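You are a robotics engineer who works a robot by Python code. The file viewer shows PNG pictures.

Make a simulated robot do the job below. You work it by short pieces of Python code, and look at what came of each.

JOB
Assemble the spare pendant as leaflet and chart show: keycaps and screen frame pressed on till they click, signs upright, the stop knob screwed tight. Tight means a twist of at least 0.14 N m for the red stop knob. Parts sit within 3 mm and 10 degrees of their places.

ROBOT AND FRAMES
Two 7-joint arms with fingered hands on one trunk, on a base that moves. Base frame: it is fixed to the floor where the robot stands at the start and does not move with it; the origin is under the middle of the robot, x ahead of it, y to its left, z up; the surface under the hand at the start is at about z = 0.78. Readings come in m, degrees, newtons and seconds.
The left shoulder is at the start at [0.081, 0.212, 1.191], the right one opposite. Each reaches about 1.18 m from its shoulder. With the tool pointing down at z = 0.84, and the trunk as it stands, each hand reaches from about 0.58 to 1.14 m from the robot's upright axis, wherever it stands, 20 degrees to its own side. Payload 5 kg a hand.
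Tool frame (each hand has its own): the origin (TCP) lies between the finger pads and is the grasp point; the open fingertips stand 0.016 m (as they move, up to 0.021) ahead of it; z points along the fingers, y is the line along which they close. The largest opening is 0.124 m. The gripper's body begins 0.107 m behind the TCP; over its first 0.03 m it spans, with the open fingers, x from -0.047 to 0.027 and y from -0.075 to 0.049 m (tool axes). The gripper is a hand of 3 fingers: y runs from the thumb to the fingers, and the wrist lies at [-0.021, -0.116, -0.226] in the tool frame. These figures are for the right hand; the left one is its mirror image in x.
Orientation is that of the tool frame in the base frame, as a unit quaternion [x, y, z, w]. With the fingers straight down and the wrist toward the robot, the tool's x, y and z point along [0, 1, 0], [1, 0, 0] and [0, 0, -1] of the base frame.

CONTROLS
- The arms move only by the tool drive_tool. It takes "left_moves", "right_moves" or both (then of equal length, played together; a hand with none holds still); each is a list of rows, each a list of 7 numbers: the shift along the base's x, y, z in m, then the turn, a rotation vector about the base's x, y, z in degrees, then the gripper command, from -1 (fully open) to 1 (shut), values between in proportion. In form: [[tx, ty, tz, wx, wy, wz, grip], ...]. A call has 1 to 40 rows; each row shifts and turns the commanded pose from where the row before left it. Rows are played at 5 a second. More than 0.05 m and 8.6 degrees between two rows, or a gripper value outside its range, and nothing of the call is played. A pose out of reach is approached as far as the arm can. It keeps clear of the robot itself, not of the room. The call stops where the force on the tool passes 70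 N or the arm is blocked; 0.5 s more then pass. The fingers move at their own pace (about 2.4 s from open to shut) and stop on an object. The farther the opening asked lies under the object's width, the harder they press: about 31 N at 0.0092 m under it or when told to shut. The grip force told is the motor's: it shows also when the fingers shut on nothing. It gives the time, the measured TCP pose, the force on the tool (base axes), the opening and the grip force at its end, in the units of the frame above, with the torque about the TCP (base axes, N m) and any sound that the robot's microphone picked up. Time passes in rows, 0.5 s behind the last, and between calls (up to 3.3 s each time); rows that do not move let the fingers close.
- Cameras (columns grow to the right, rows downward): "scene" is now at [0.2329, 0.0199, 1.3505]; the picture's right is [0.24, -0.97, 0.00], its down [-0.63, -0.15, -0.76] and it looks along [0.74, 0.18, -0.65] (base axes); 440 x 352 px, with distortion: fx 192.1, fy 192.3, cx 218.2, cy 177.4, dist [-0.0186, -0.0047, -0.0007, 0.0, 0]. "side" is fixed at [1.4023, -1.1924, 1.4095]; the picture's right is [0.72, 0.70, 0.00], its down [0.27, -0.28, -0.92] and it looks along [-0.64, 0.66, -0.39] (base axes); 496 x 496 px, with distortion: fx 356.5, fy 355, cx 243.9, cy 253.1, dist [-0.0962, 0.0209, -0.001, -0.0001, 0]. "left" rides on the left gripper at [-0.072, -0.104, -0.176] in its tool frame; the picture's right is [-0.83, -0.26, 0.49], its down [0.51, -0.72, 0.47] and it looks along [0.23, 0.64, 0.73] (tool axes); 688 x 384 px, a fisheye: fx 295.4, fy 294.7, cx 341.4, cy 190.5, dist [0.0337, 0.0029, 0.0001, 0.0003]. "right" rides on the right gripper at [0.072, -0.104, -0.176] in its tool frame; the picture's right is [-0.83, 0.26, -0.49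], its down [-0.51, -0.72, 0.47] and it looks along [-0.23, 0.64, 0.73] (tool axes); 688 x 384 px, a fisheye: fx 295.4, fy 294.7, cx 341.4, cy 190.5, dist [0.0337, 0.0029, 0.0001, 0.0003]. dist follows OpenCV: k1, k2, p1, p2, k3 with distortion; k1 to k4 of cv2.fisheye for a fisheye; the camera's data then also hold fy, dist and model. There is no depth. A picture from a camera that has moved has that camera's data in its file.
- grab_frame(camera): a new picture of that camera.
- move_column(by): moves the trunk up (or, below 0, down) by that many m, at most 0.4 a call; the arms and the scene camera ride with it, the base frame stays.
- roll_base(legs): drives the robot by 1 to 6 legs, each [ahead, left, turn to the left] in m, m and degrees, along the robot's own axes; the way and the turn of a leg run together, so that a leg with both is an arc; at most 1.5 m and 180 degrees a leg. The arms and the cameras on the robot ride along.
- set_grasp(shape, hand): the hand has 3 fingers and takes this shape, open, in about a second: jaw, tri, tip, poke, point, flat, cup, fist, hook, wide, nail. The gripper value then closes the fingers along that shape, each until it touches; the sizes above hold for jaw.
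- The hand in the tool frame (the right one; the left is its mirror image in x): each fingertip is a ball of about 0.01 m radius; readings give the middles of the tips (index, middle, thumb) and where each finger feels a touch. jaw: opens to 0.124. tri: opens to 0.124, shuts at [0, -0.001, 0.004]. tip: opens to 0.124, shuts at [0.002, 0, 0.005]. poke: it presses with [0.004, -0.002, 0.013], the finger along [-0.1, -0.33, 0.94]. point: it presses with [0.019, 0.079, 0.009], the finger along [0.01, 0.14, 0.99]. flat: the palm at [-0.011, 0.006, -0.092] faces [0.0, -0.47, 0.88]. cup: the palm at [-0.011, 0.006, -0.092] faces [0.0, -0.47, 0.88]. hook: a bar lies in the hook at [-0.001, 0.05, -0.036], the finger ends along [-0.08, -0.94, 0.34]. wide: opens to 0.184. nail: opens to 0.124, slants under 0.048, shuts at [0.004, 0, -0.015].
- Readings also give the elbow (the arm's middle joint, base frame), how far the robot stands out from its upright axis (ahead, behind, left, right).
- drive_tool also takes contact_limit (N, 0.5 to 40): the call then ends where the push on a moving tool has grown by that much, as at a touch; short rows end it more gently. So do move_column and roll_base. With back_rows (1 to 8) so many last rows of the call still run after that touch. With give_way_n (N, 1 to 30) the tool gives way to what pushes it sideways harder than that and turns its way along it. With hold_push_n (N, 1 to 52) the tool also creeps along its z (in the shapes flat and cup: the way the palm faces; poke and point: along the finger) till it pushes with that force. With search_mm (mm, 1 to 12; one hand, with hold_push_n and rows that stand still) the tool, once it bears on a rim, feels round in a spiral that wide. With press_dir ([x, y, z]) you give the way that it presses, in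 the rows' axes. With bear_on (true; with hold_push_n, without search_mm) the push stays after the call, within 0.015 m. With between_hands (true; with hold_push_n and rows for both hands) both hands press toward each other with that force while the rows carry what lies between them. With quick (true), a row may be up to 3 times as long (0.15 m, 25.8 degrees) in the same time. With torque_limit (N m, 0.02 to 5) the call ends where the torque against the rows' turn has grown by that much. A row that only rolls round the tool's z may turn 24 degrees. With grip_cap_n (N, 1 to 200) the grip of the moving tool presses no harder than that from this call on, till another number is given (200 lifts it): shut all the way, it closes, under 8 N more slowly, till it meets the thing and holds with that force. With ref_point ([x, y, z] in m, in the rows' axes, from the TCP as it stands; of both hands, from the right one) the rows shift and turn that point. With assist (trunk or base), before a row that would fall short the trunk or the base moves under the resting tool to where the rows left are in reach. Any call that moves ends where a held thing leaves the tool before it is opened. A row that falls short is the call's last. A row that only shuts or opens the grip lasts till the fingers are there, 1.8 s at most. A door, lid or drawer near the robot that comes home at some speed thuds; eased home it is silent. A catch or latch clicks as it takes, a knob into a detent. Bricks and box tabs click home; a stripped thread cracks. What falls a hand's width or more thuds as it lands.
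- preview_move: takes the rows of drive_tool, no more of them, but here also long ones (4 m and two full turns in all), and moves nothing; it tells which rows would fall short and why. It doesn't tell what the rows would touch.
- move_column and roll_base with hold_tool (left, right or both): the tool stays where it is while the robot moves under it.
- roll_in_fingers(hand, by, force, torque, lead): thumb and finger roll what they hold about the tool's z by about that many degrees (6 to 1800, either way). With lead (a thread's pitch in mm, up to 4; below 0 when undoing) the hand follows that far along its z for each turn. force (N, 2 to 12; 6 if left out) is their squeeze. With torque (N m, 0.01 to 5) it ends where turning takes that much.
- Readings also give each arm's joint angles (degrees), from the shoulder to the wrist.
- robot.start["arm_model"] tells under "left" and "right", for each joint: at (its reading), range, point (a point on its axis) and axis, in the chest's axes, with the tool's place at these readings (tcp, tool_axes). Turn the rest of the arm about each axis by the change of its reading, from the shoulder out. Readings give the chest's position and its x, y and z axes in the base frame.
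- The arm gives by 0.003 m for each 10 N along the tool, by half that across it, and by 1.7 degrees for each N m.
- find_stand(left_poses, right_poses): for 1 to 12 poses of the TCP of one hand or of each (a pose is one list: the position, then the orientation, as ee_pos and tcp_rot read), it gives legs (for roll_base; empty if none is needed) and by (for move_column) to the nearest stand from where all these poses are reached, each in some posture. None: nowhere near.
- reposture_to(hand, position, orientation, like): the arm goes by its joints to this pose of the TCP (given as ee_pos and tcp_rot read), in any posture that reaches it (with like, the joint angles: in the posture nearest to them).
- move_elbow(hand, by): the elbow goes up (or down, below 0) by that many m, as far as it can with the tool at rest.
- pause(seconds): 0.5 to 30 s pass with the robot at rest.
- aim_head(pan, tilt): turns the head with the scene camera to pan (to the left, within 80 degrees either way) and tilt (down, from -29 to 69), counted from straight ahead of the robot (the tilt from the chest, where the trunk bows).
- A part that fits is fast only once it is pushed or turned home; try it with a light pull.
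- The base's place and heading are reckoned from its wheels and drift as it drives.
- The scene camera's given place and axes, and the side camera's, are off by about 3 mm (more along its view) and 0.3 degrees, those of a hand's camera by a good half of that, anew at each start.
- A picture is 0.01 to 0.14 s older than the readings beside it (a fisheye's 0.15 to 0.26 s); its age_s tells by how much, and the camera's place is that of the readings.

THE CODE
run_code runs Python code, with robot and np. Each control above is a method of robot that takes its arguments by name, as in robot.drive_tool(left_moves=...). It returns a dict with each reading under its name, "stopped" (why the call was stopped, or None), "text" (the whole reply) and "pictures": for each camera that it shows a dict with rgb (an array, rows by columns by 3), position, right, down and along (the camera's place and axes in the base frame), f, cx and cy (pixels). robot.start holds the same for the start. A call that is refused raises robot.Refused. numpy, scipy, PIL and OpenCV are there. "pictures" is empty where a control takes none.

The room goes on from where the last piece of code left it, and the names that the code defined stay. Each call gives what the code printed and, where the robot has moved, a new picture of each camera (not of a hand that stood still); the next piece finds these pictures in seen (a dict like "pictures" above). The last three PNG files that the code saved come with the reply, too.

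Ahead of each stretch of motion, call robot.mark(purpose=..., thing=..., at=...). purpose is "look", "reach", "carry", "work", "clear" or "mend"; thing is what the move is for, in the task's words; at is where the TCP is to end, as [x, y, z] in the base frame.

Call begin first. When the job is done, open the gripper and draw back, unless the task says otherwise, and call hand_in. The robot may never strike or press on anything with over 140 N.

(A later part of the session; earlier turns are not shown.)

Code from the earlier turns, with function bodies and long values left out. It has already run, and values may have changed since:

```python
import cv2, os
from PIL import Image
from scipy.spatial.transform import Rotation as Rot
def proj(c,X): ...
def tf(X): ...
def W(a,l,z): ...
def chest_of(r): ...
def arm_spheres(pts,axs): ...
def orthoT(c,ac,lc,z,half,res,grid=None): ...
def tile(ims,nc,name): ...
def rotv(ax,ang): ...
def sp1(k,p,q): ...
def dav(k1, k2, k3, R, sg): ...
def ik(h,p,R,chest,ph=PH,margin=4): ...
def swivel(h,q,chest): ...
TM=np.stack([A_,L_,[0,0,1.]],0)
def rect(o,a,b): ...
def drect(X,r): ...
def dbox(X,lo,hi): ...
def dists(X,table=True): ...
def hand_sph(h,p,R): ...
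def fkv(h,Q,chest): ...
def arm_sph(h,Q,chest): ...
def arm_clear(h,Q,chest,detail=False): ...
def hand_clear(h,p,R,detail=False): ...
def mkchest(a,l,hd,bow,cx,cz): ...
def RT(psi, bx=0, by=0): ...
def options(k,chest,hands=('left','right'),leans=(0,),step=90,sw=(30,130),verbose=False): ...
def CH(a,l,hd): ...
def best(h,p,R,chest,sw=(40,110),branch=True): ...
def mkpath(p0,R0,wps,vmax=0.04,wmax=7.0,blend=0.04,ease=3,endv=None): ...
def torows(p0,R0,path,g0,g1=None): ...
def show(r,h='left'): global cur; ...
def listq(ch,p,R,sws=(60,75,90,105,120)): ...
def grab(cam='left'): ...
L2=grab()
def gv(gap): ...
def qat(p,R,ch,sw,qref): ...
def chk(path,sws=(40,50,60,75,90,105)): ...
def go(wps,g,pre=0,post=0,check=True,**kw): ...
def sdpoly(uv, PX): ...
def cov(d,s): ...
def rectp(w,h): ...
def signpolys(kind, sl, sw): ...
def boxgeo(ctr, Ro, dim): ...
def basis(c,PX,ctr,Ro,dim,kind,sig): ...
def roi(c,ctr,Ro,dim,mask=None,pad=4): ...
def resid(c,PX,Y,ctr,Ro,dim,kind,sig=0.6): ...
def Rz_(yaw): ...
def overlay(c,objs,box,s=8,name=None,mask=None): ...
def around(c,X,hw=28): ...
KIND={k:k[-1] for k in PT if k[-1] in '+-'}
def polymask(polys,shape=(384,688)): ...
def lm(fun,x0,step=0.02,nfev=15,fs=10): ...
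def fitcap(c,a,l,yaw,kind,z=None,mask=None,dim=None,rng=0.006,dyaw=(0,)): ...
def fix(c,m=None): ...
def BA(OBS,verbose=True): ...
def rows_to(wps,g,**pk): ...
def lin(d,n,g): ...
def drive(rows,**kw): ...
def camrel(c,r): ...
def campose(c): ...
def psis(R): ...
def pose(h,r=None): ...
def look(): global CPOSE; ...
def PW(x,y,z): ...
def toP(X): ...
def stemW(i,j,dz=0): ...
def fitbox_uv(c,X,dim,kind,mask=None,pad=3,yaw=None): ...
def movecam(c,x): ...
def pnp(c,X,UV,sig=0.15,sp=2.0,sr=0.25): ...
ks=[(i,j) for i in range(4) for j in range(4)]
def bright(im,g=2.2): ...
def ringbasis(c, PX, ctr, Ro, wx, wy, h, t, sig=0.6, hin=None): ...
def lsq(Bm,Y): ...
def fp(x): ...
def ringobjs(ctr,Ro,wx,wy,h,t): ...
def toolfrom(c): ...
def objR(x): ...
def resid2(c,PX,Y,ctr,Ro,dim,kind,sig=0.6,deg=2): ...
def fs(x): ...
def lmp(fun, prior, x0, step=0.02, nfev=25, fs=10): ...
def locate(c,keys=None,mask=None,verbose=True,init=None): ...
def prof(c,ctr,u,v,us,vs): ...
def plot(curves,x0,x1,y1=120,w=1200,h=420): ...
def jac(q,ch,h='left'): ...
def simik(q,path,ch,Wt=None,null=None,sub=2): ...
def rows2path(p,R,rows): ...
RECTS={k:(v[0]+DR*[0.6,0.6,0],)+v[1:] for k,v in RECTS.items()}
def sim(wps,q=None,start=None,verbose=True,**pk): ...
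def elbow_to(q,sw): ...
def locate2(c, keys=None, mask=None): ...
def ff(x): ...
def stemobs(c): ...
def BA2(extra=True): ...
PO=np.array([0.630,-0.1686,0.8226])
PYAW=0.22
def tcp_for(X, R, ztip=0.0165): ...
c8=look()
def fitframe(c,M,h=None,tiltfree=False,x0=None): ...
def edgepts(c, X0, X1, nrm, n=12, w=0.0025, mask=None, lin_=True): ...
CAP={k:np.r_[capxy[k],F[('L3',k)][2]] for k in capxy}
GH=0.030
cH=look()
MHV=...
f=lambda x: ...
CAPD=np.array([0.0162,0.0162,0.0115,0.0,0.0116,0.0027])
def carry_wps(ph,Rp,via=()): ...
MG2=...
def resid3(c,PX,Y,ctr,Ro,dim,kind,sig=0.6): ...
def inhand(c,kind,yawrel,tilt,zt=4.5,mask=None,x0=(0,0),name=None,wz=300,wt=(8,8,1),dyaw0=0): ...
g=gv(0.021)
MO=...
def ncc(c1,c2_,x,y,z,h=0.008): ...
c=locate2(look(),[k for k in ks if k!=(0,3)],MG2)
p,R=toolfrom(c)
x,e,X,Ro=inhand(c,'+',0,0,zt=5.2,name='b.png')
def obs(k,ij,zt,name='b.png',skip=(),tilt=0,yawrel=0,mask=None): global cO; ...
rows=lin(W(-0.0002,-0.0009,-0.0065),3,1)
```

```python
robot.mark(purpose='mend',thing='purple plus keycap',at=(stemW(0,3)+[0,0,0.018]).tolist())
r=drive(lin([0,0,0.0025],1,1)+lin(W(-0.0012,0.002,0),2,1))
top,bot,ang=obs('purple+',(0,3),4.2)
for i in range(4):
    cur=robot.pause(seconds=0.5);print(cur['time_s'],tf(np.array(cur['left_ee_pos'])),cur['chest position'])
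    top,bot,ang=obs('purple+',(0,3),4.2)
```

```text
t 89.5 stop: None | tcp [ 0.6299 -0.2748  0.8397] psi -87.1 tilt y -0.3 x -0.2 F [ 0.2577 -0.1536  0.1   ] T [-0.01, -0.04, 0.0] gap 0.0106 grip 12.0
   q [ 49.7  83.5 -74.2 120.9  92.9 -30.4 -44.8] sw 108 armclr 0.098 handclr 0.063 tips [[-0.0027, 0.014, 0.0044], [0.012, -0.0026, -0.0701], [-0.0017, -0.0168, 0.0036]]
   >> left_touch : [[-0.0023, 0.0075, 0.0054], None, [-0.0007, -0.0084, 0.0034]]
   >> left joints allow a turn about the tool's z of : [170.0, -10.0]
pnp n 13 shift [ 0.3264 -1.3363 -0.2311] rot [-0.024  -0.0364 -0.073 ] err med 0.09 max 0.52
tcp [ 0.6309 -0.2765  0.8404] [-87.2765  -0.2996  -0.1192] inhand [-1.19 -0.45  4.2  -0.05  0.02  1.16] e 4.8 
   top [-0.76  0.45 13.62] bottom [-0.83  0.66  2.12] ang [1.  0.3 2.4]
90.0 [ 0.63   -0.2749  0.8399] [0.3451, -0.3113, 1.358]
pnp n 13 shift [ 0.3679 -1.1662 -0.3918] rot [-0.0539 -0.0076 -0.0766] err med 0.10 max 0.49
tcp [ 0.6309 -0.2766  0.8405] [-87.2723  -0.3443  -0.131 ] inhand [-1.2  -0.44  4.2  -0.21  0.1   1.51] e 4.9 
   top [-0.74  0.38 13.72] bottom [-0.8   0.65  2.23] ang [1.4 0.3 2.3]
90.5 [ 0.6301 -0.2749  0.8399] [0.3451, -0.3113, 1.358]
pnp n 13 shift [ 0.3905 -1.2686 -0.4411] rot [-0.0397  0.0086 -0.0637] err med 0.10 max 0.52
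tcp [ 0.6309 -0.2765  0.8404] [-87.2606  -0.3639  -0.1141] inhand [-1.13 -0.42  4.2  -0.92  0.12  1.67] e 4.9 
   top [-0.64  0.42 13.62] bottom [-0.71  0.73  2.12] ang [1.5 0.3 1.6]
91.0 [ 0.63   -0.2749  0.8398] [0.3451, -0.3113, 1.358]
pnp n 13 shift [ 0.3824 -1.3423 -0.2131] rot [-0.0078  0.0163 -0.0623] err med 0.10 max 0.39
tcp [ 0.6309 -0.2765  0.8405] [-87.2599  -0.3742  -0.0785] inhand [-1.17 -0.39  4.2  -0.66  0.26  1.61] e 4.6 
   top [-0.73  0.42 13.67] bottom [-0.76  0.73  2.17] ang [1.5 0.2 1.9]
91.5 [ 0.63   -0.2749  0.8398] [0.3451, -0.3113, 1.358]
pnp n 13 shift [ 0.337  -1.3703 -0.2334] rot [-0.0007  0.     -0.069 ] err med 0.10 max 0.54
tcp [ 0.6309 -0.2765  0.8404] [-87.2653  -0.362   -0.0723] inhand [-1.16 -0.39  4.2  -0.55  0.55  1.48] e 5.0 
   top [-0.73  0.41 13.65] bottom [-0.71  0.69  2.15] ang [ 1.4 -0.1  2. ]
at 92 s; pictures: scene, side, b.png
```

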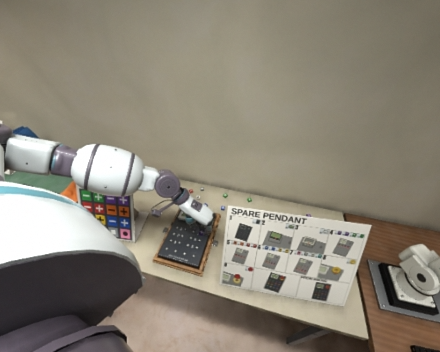

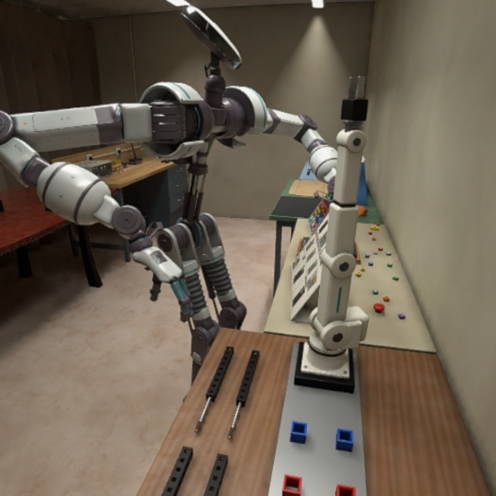

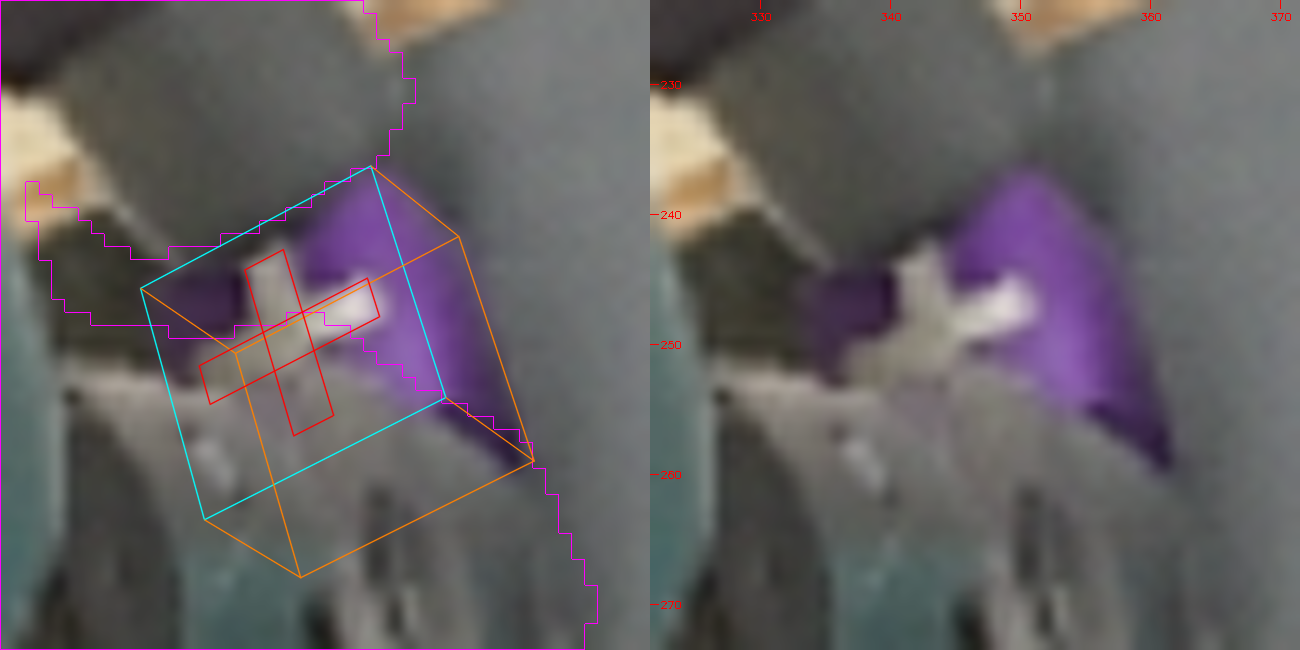

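```python
robot.mark(purpose='work',thing='purple plus keycap',at=(stemW(0,3)+[0,0,0.012]).tolist())
r=drive(lin([0,0,0],6,1),hold_push_n=12,search_mm=3)
top,bot,ang=obs('purple+',(0,3),4.2)
```

```text
t 108.8 stop: None | tcp [ 0.6276 -0.2747  0.8343] psi -87.1 tilt y -0.2 x -0.3 F [ 1.3958 -2.3456  1.4   ] T [-0.05, 0.0, 0.03] gap 0.0101 grip 12.4
   q [ 47.5  83.3 -72.5 120.8  92.6 -29.9 -45. ] sw 108 armclr 0.096 handclr 0.063 tips [[-0.0034, 0.0145, 0.0065], [0.012, -0.0026, -0.0701], [0.0006, -0.0171, 0.0033]]
   >> left_mean force : [0.04, -0.21, 4.89]
   >> left_touch : [[-0.0015, 0.0081, 0.0065], None, [-0.0002, -0.01, 0.0042]]
   >> right_mean force : [-0.03, 0.01, 0.06]
   >> left joints allow a turn about the tool's z of : [180.0, -10.0]
   >> the left tool went since the first touch : [-0.0029, -0.0007, 0.0004]
pnp n 13 shift [ 2.5843 -1.4716 -1.2494] rot [ 0.0374  0.1904 -0.0352] err med 0.10 max 0.36
tcp [ 0.6302 -0.2768  0.8353] [-87.2558  -0.4078  -0.2499] inhand [-0.21  0.58  4.2  -4.75  1.11 -0.27] e 4.0 
   top [-0.39 -0.78  8.49] bottom [-0.25 -0.88 -3.  ] ang [-0.5 -0.7 -2.2]
at 109 s; pictures: scene, left, side, b.png
```

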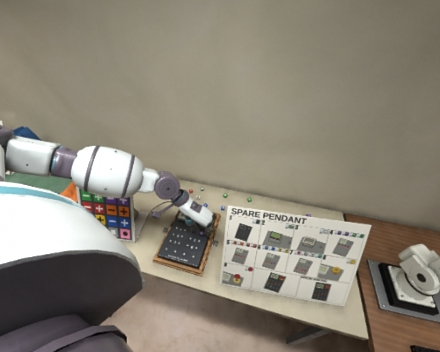

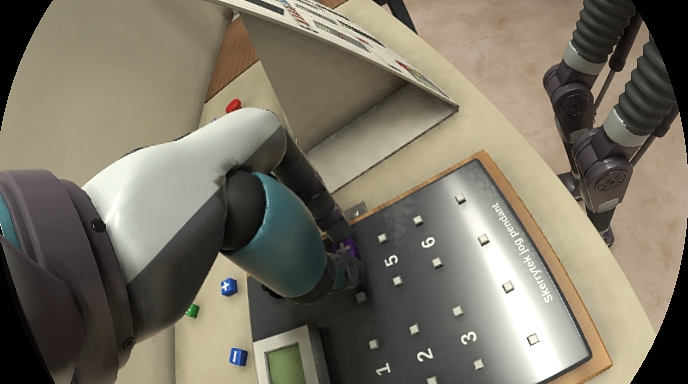

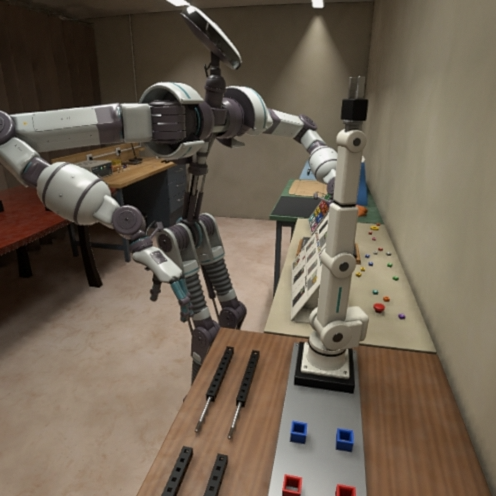

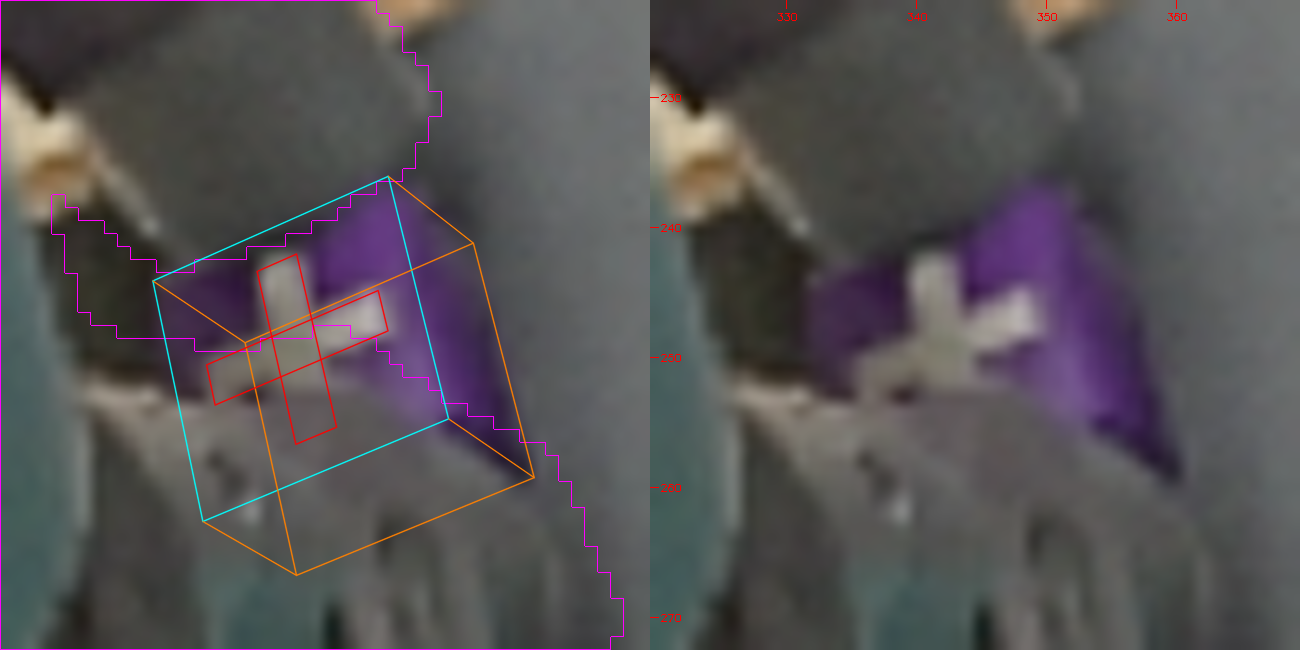

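```python
g=gv(0.019)
robot.mark(purpose='work',thing='purple plus keycap',at=(stemW(0,3)+[0,0,0.017]).tolist())
r=drive([[0,0,0,0,0,0,g],list(W(0.001,-0.0008,0.003))+[0,0,0,g],[0,0,0.0035,0,0,0,g],[0,0,0,0,0,0,g]])
cR3=locate2(look(),[k for k in ks if k!=(0,3)],MG2);p,R=toolfrom(cR3);print(tf(p),psis(R))
for zt in(6.5,8.5):
    v=fitcap(cR3,*tf(stemW(0,3))[:2],0,'+',z=PO[2]+zt/1000,mask=MO,rng=0.002);print(zt,1000*toP(W(v[0],v[1],PO[2]+zt/1000)),v[2:])
cb=dict(cR3);cb['rgb']=bright(cR3['rgb'],1.8);overlay(cb,[(W(v[0],v[1],PO[2]+zt/1000),Rz_(v[2]),CAPD,'+')],(315,215,385,285),13,'a.png',MO)
```

```text
t 110.8 stop: None | tcp [ 0.6292 -0.2743  0.8407] psi -87.2 tilt y -0.3 x -0.0 F [ 0.702   0.3965 -0.3   ] T [-0.01, -0.01, 0.01] gap 0.0206 grip 0.0
   q [ 47.7  83.6 -72.2 121.   92.8 -30.6 -44.8] sw 108 armclr 0.099 handclr 0.062 tips [[-0.0016, 0.0191, 0.0045], [0.0126, -0.004, -0.0621], [0.0005, -0.0196, 0.003]]
   >> left joints allow a turn about the tool's z of : [170.0, -10.0]
pnp n 13 shift [ 1.3389 -1.7408 -0.0067] rot [-0.0011  0.0843 -0.0829] err med 0.16 max 0.54
[ 0.6313 -0.2759  0.84  ] [-87.2786  -0.3663  -0.2109]
6.5 [   0.6072 -109.2799    6.5   ] (np.float64(0.9736261148288204), np.float64(11.09094351892185))
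8.5 [  -0.1869 -108.1254    8.5   ] (np.float64(1.2466388362706935), np.float64(11.021240059781292))
at 111 s; pictures: scene, left, side, a.png
```

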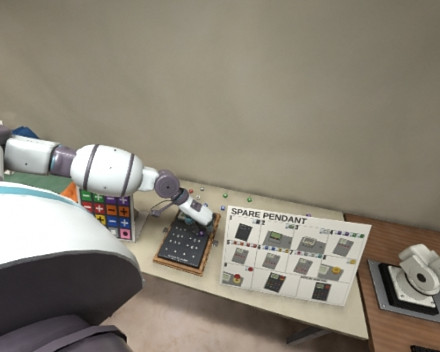

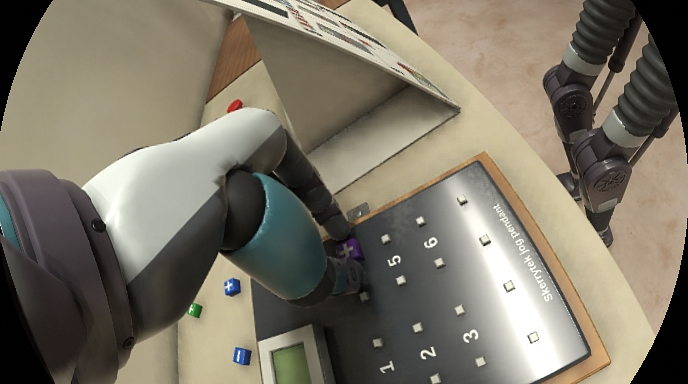

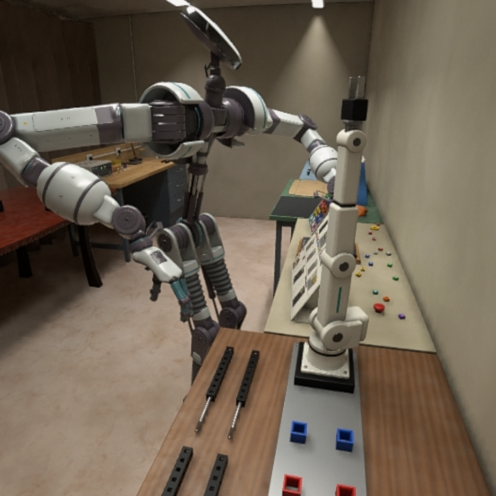

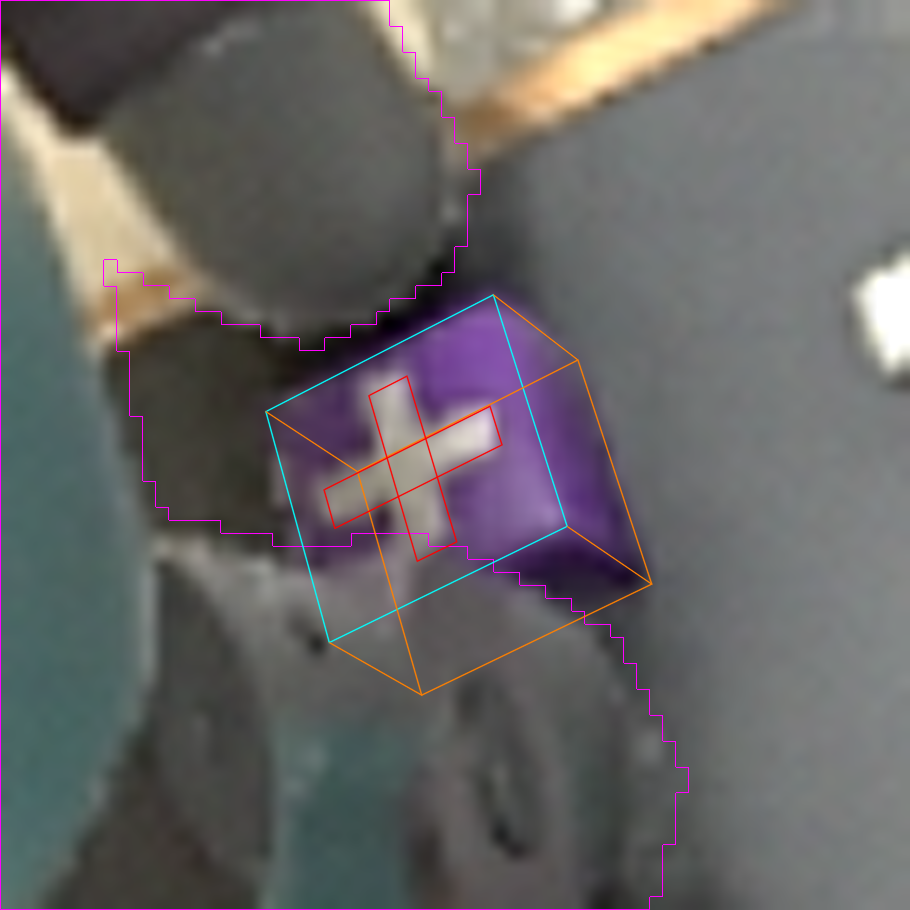

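```python
r=drive([[0,0,0.001,0,0,0,1],[0,0,0,0,0,0,1]],grip_cap_n=30)
r=drive(lin([0,0,-0.020],14,1),contact_limit=33)
cO=locate2(look(),[q for q in ks if q!=(0,3)],MG2);p,R=toolfrom(cO);print(tf(p),psis(R))
cb=dict(cO);cb['rgb']=bright(cO['rgb'],1.8);overlay(cb,[(stemW(0,3,0.0085),Rz_(PYAW),CAPD,'+')],(315,215,385,285),13,'a.png')
```

```text
t 111.7 stop: None | tcp [ 0.6294 -0.2734  0.8419] psi -87.2 tilt y -0.3 x -0.0 F [ 0.636  -0.4955  0.8   ] T [0.0, 0.0, 0.01] gap 0.0093 grip 5.1
   q [ 47.8  83.7 -72.1 121.2  92.8 -30.6 -44.7] sw 108 armclr 0.100 handclr 0.063 tips [[-0.0035, 0.0141, 0.005], [0.0131, -0.0038, -0.0567], [-0.0005, -0.0154, 0.0046]]
   >> left_touch : [[-0.0012, 0.008, 0.0098], None, [0.0004, -0.0083, 0.0098]]
   >> left joints allow a turn about the tool's z of : [170.0, -10.0]
t 114.7 stop: stopped in row 13 (left hand): the force on the tool changed by as much as was asked; the commanded pose now lies on the row's line, as far along as the tool got | tcp [ 0.6302 -0.2753  0.8407] psi -87.2 tilt y 0.1 x 0.2 F [-0.2328 -2.5389  6.    ] T [0.0, 0.03, 0.04] gap 0.0083 grip 5.9
   q [ 47.5  83.5 -71.8 121.3  91.5 -30.7 -43.7] sw 107 armclr 0.100 handclr 0.061 tips [[-0.003, 0.0122, 0.0048], [0.0123, -0.0036, -0.0613], [-0.0012, -0.0097, 0.0019]]
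   >> left_touch : [[-0.0029, 0.0061, 0.0097], None, [-0.0012, -0.0079, 0.0107]]
   >> left joints allow a turn about the tool's z of : [170.0, -10.0]
   >> heard : snap
   >> stopped in row 13 (left hand) : the force on the tool changed by as much as was asked; the commanded pose now lies on the row's line, as far along as the tool got
pnp n 13 shift [ 2.4085 -1.4036 -0.4059] rot [ 0.0463  0.1637 -0.0382] err med 0.11 max 0.46
[ 0.6322 -0.2774  0.8414] [-87.2743   0.0297   0.133 ]
at 115 s; pictures: scene, left, side, a.png
```

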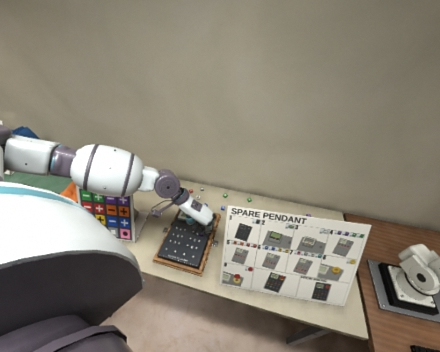

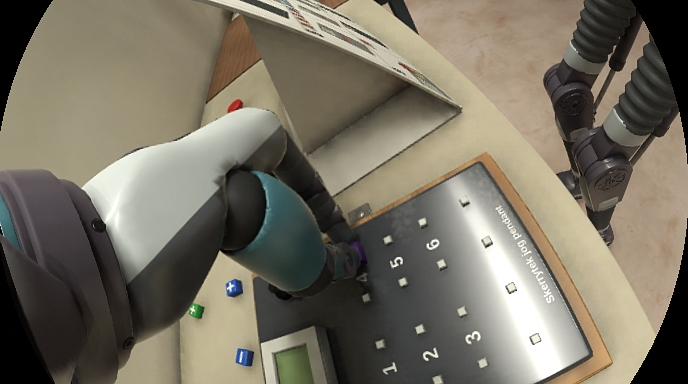

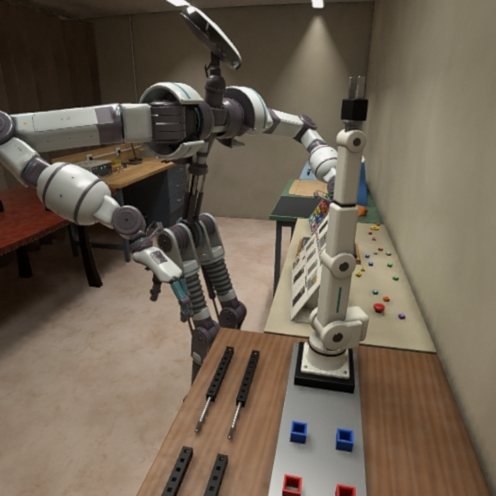

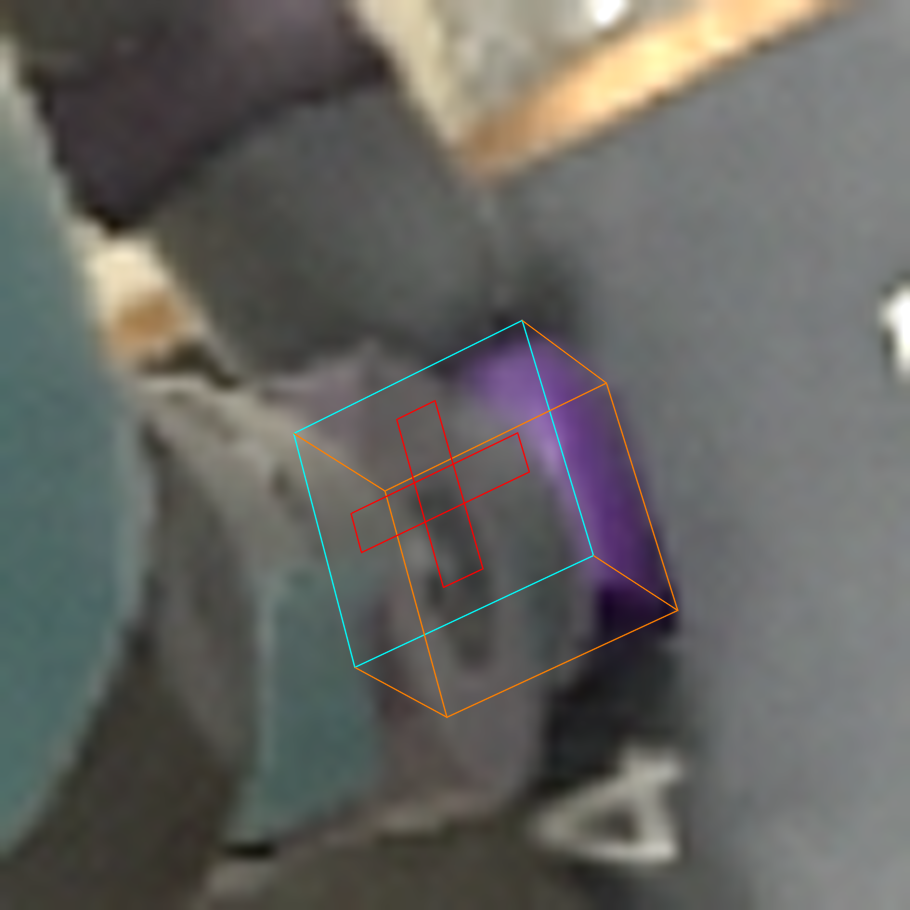

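```python
g=gv(0.021)
r=drive([[0,0,0.002,0,0,0,g],list(W(-0.001,0.0005,-0.003))+[0,0,0,g],[0,0,-0.003,0,0,0,g],[0,0,0,0,0,0,g]])
cR4=locate2(look(),[k for k in ks if k!=(0,3)],MG2);p,R=toolfrom(cR4);print(tf(p),psis(R))
for zt in(6.5,8.5):
    v=fitcap(cR4,*tf(stemW(0,3))[:2],0,'+',z=PO[2]+zt/1000,mask=MO,rng=0.002);print(zt,1000*toP(W(v[0],v[1],PO[2]+zt/1000)),v[2:])
cb=dict(cR4);cb['rgb']=bright(cR4['rgb'],1.8);overlay(cb,[(W(v[0],v[1],PO[2]+zt/1000),Rz_(v[2]),CAPD,'+')],(315,215,385,285),13,'a.png',MO)
dz=0.8352-p[2]
r=drive([[0,0,dz,0,0,0,1],[0,0,0,0,0,0,1],[0,0,0,0,0,0,1]]+lin([0,0,0.0018],2,1)+lin([0,0,0],3,1),grip_cap_n=12)
```

```text
t 115.8 stop: None | tcp [ 0.6279 -0.2728  0.8347] psi -87.1 tilt y 0.0 x 0.1 F [0.8903 0.517  0.4   ] T [-0.03, -0.01, 0.0] gap 0.0209 grip 0.2
   q [ 46.9  83.5 -72.  121.1  91.5 -30.  -44.2] sw 108 armclr 0.097 handclr 0.064 tips [[-0.0018, 0.0197, 0.0047], [0.0128, -0.0047, -0.0572], [0.0001, -0.0215, 0.0039]]
   >> left joints allow a turn about the tool's z of : [170.0, -10.0]
pnp n 13 shift [ 2.4091 -0.7381 -1.2719] rot [ 0.0906  0.2092 -0.1096] err med 0.06 max 0.78
[ 0.6297 -0.2749  0.835 ] [-87.2207  -0.1054   0.0677]
6.5 [   0.7198 -108.8956    6.5   ] (np.float64(-2.3260795048888743), np.float64(6.235793765909552))
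8.5 [  -0.1402 -107.7334    8.5   ] (np.float64(-2.2873172551238565), np.float64(6.1194857596254355))
t 118.2 stop: None | tcp [ 0.6281 -0.274   0.8346] psi -87.1 tilt y 0.0 x 0.1 F [ 2.0912  0.3833 -2.1   ] T [-0.03, -0.03, 0.02] gap 0.0119 grip 11.6
   q [ 46.9  83.4 -72.  121.1  91.3 -30.  -43.9] sw 108 armclr 0.096 handclr 0.064 tips [[-0.0034, 0.0163, 0.0045], [0.0125, -0.0016, -0.0714], [0.0004, -0.0159, 0.003]]
   >> left_mean force : [0.93, 1.07, -3.16]
   >> left_touch : [[-0.0014, 0.0088, 0.005], None, [-0.0013, -0.0079, 0.0048]]
   >> right_mean force : [-0.14, -0.18, -0.07]
   >> left joints allow a turn about the tool's z of : [180.0, -10.0]
at 118 s; pictures: scene, left, side, a.png
```

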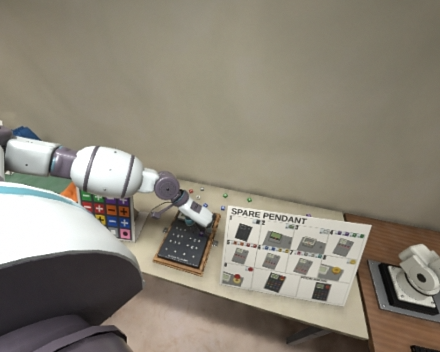

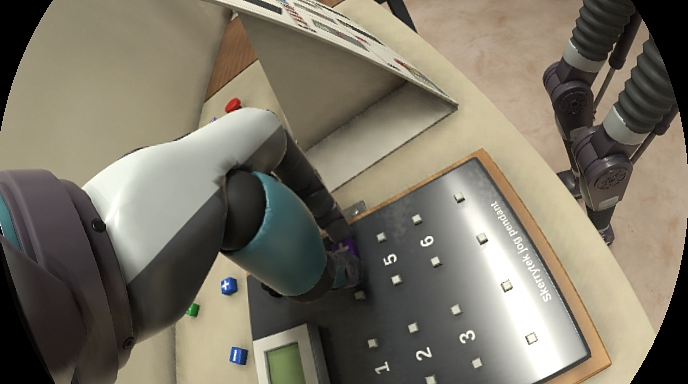

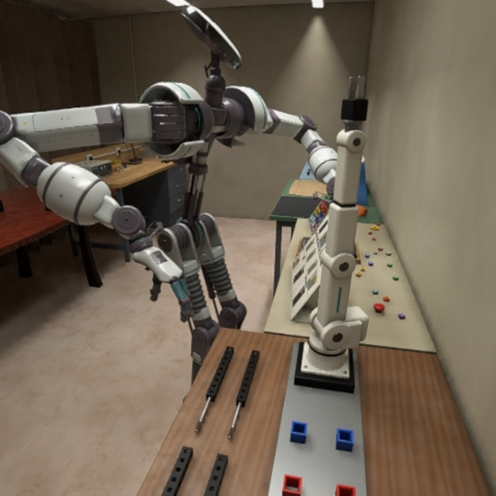

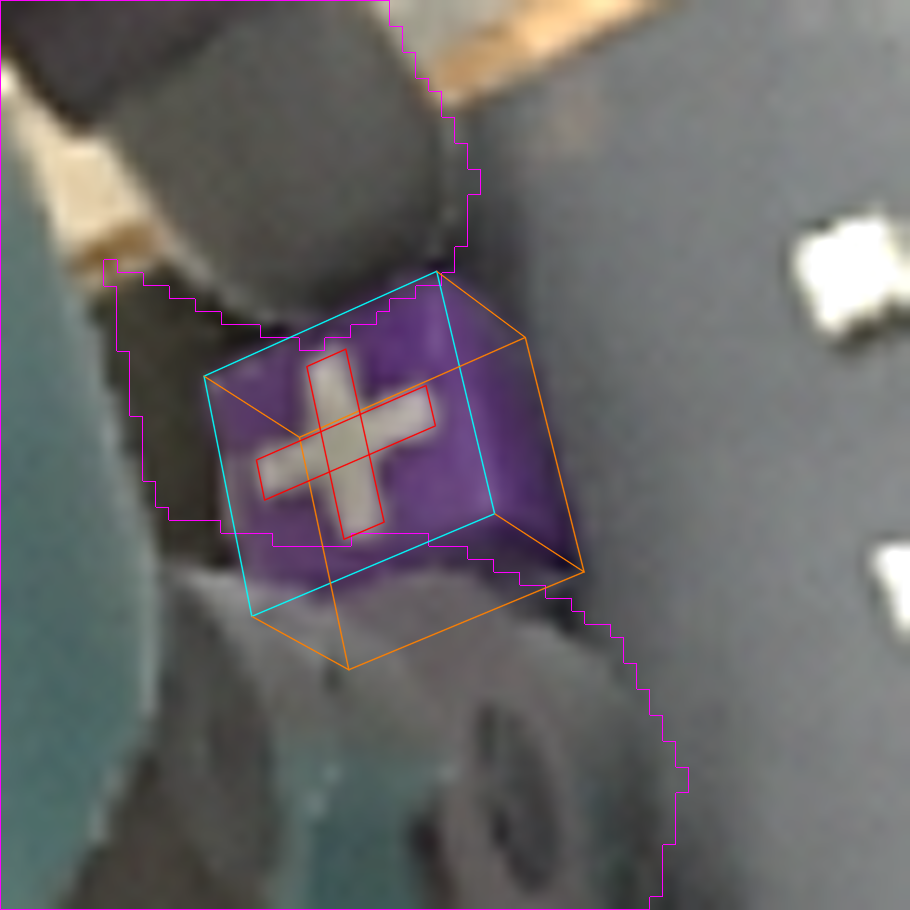

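```python
PO=PO+np.array([-0.0016,0.0008,0]);POCK=PW(0.0691,-0.0253,-0.0005)
CAPD=np.array([0.0162,0.0162,0.0118,0.0,0.0116,0.0027]);ZC=0.792;ZH=0.0082
DONE={(0,3):('purple+',np.array([0,0,ZH]),-2.3)}
CAP['purple-']=np.array([0.8655,-0.709,-71.5]);CAP['orange+']=np.array([0.830,-0.6085,17.8]);CAP['teal']=np.array([0.797,-0.5635,8.0])
p0,R0=pose('left')
for tl in(4,8,12):
    Rg=RT(-71.5,tl);ph=W(*CAP['purple-'][:2],0.826)
    wps=[(p0+[0,0,0.045],R0),(W(0.79,-0.35,0.885),RT(-82,0)),(W(0.86,-0.58,0.88),RT(-74,tl)),(ph+[0,0,0.03],Rg),(ph,Rg)]
    print(tl);q,s_,cl=sim(wps);q,s_,cl=sim([(ph-[0,0,0.03],Rg)],q,s_)
    Rp=RT(0,tl);pp=stemW(0,2,0.02)
    wps=[(ph+[0,0,0.04],Rg),(W(0.86,-0.58,0.88),RT(-74,tl)),(W(0.79,-0.32,0.885),RT(-66,tl)),(W(0.67,-0.23,0.885),RT(-35,tl)),(pp+[0,0,0.035],Rp),(pp,Rp)]
    q,s_,cl=sim(wps,q,s_)
```

```text
4
rows 19 arm 0.034(leaf,row 18) hand 0.034(wall,row 17) jointmargin 20(j4) maxdq 5 min|q6| 31 sw_end 70 qend [ 68.  27. -72.  78.  58. -48.  -5.]
rows 3 arm 0.026(leaf,row 2) hand 0.034(wall,row 0) jointmargin 49(j2) maxdq 1 min|q6| 45 sw_end 70 qend [ 67.  26. -72.  76.  58. -45.  -6.]
rows 25 arm 0.029(leaf,row 0) hand 0.034(wall,row 0) jointmargin 3(j4) maxdq 16 min|q6| 34 sw_end 104 qend [ 37.  80. -70. 137.   8. -73.  96.]
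8
rows 19 arm 0.025(leaf,row 18) hand 0.039(wall,row 17) jointmargin 20(j4) maxdq 6 min|q6| 31 sw_end 69 qend [ 67.  27. -71.  80.  52. -48.  -2.]
rows 3 arm 0.018(leaf,row 2) hand 0.039(wall,row 0) jointmargin 49(j2) maxdq 1 min|q6| 46 sw_end 69 qend [ 66.  26. -72.  78.  52. -46.  -3.]
rows 25 arm 0.020(leaf,row 0) hand 0.032(leaf,row 9) jointmargin 3(j4) maxdq 15 min|q6| 36 sw_end 100 qend [ 36.  77. -68. 137.   9. -79.  92.]
12
rows 19 arm 0.015(leaf,row 18) hand 0.037(leafb,row 18) jointmargin 20(j4) maxdq 7 min|q6| 31 sw_end 68 qend [ 66.  27. -71.  82.  46. -49.   0.]
rows 3 arm 0.008(leaf,row 2) hand 0.032(leafb,row 2) jointmargin 49(j2) maxdq 1 min|q6| 47 sw_end 68 qend [ 65.  26. -72.  80.  45. -47.  -0.]
rows 25 arm 0.011(leaf,row 0) hand 0.021(leaf,row 9) jointmargin 3(j4) maxdq 14 min|q6| 38 sw_end 96 qend [ 35.  75. -66. 137.   9. -84.  89.]
at 118 s; pictures: none, as the robot has not moved
```

```python
def drawrects(c,name,s=2):
    im=cv2.resize(c['rgb'],None,fx=s,fy=s,interpolation=cv2.INTER_CUBIC)
    for k,(o,u,v,lu,lv) in RECTS.items():
        if k.endswith('b'): continue
        cs=[o,o+u*lu,o+u*lu+v*lv,o+v*lv,o];pts=np.concatenate([np.linspace(cs[i],cs[i+1],30) for i in range(4)])@TM
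        uv=(proj(c,pts)+0.5)*s
        for a_ in uv:
            if np.abs(a_).max()<5000: cv2.circle(im,tuple(int(t) for t in a_),2,(255,0,0),-1)
    Image.fromarray(im).save(name)
drawrects(fix(L2),'a.png');drawrects(fix(c8),'b.png');drawrects(seen['side'],'c.png')
```

```text
at 118 s; pictures: a.png, b.png, c.png
```

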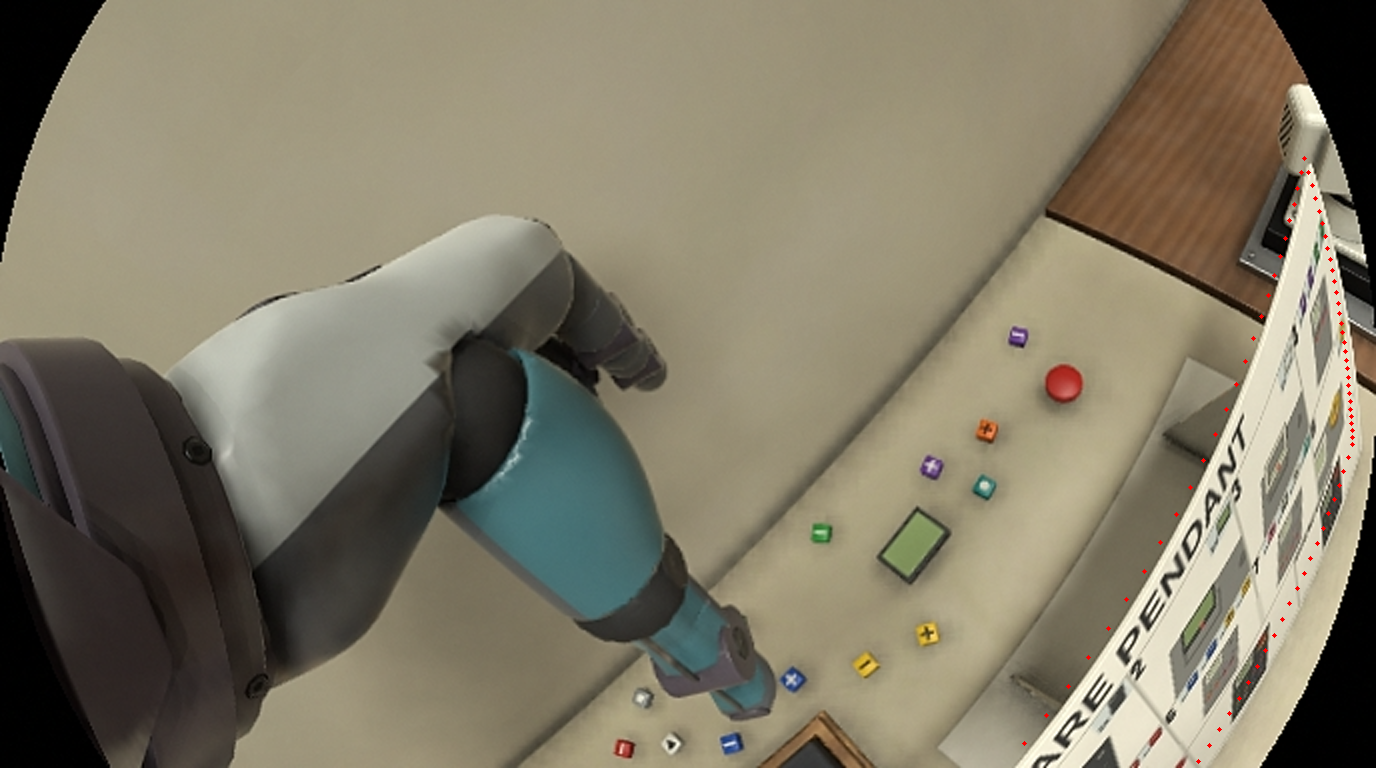

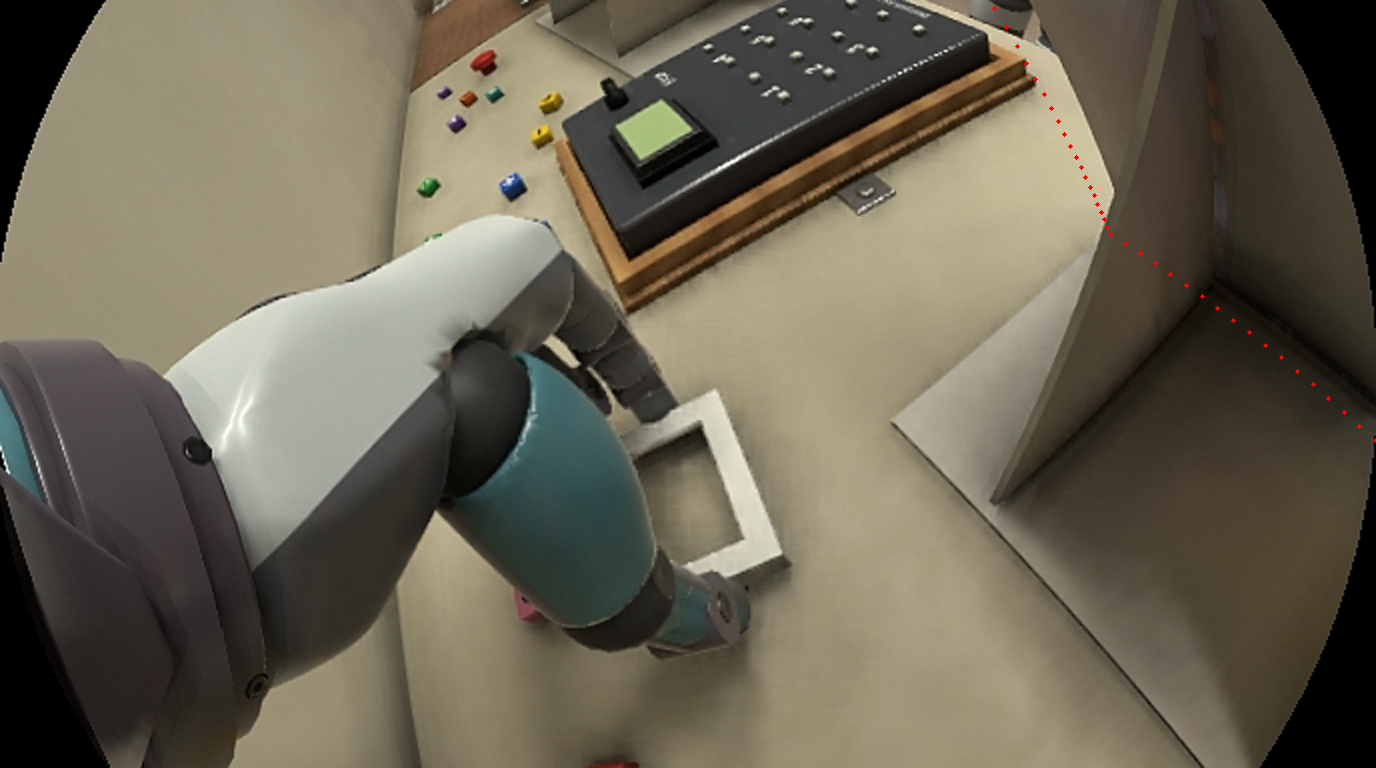

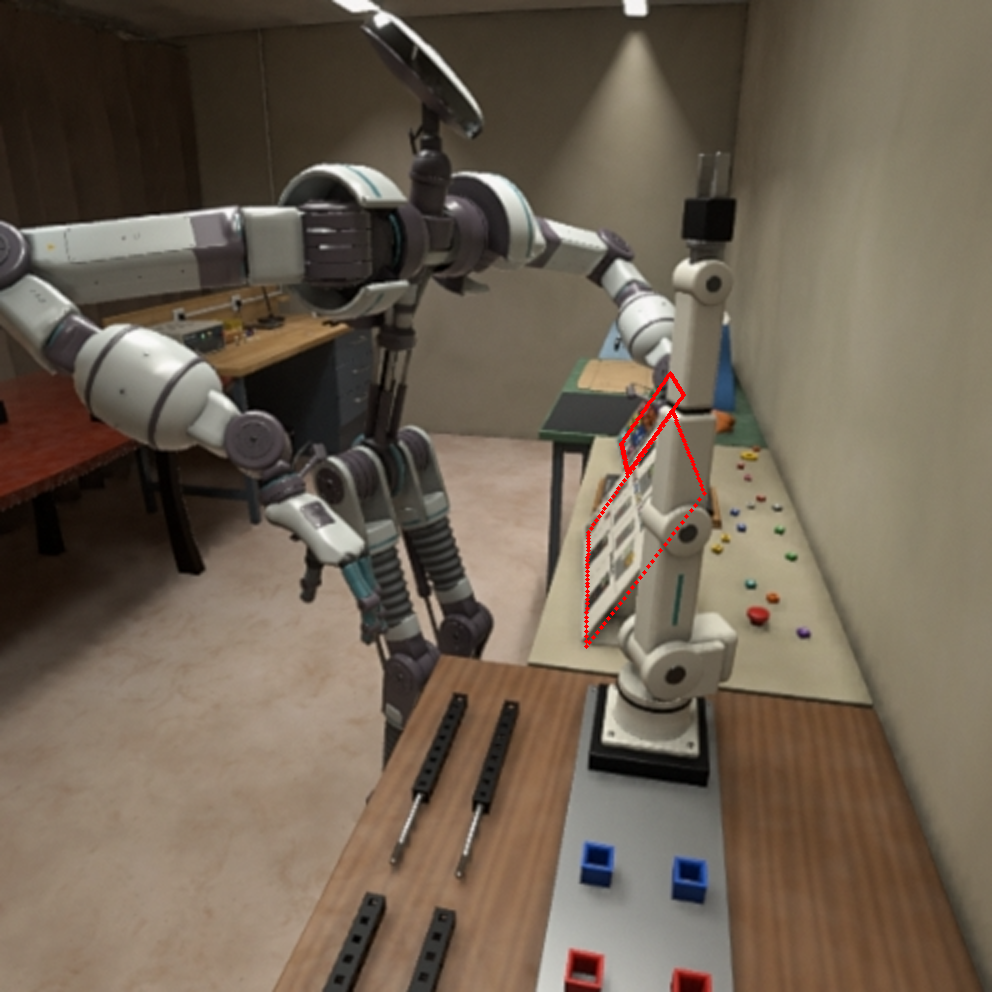

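```python
NAME={'purple+':'purple plus keycap','purple-':'purple minus keycap','green+':'green plus keycap','green-':'green minus keycap','orange+':'orange plus keycap','orange-':'orange minus keycap','red+':'red plus keycap','red-':'red minus keycap','blue+':'blue plus keycap','blue-':'blue minus keycap','yellow+':'yellow plus keycap','yellow-':'yellow minus keycap','pink':'pink dot keycap','gray':'grey square keycap','white':'white triangle keycap','teal':'teal dot keycap'}
def hoverpose(k,psi,tilt,h=0.030):
    Rg=RT(psi,tilt);return tcp_for(W(*CAP[k][:2],0),Rg,0.0164)+[0,0,h],Rg
def reach(k,psi,tilt,vias,g0,minclr=0.02,dry=False,rise=0.045,h=0.030):
    p0,R0=pose('left');ph,Rg=hoverpose(k,psi,tilt,h)
    wps=[(p0+[0,0,rise],R0)]+list(vias)+[(ph+[0,0,0.035],Rg),(ph,Rg)]
    q,s_,cl=sim(wps);q2,s2,cl2=sim([(ph-[0,0,h],Rg)],q,s_)
    if dry: return q2,s2
    assert min(cl,cl2)>minclr
    robot.mark(purpose='reach',thing=NAME.get(k,k),at=(ph-[0,0,h]).tolist())
    rows=rows_to(wps,gv(GH),vmax=0.04)+lin([0,0,0],2,gv(GH))
    for i in range(3): rows[i][6]=g0
    drive(rows)
    return see(k)
def see(k,others=(),name='a.png',rng=0.004,dyaw=(0,)):
    global cH
    cH=look();p,R=pose('left');ims=[]
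    for kk in (k,)+tuple(others):
        v=fitcap(cH,*CAP[kk],KIND[kk],mask=MHV,rng=rng,dyaw=dyaw);print(kk,np.array(v),'was',CAP[kk],'tool',np.round(1000*R.T@(W(v[0],v[1],ZC)-p),1));CAP[kk]=np.array(v[:3])
        ims.append(overlay(cH,[(W(v[0],v[1],ZC),Rz_(v[2]),CAPD,KIND[kk])],around(cH,W(v[0],v[1],ZC),24),9,mask=MHV))
    tile(ims,3,name)
robot.mark(purpose='clear',thing=NAME['purple+'],at=(pose('left')[0]+[0,0,0.045]).tolist())
r=drive([[0,0,-0.0005,0,0,0,gv(0.020)]])
reach('purple-',-71.5,4,[(W(0.79,-0.35,0.885),RT(-82,0)),(W(0.86,-0.58,0.88),RT(-74,4))],gv(0.020))
```

```text
t 119.7 stop: None | tcp [ 0.6272 -0.2738  0.8361] psi -87.1 tilt y 0.0 x 0.1 F [ 1.186  -0.9399 -0.2   ] T [0.0, 0.03, 0.02] gap 0.0181 grip 0.0
   q [ 46.9  83.4 -72.  121.2  91.3 -30.1 -43.9] sw 108 armclr 0.097 handclr 0.063 tips [[-0.0023, 0.0193, 0.0054], [0.0133, -0.0042, -0.061], [-0.0002, -0.0206, 0.0044]]
   >> left joints allow a turn about the tool's z of : [180.0, -10.0]
rows 19 arm 0.034(leaf,row 18) hand 0.034(wall,row 17) jointmargin 20(j4) maxdq 5 min|q6| 31 sw_end 70 qend [ 68.  27. -72.  78.  59. -48.  -5.]
rows 3 arm 0.026(leaf,row 2) hand 0.034(wall,row 0) jointmargin 49(j2) maxdq 1 min|q6| 45 sw_end 70 qend [ 67.  26. -72.  76.  58. -45.  -6.]
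t 124.1 stop: None | tcp [ 0.8679 -0.7091  0.8244] psi -71.6 tilt y 3.8 x -0.1 F [-0.0165 -0.223  -0.1   ] T [-0.04, -0.02, -0.04] gap 0.0265 grip 0.0
   q [ 68.2  27.1 -71.7  77.8  59.3 -47.1  -5.4] sw 70 armclr 0.034 handclr 0.031 tips [[-0.0016, 0.0236, 0.0052], [0.0126, -0.0041, -0.058], [-0.0004, -0.026, 0.0041]]
   >> left_mean force : [0.37, 0.28, -0.48]
   >> right_mean force : [-0.07, -0.2, 0.12]
   >> left joints allow a turn about the tool's z of : [100.0, -180.0]
purple- [  0.8675  -0.7101 -70.9565  10.6115] was [  0.8655  -0.709  -71.5   ] tool [-3.6  1.  33.8]
at 124 s; pictures: scene, left, side, a.png
```

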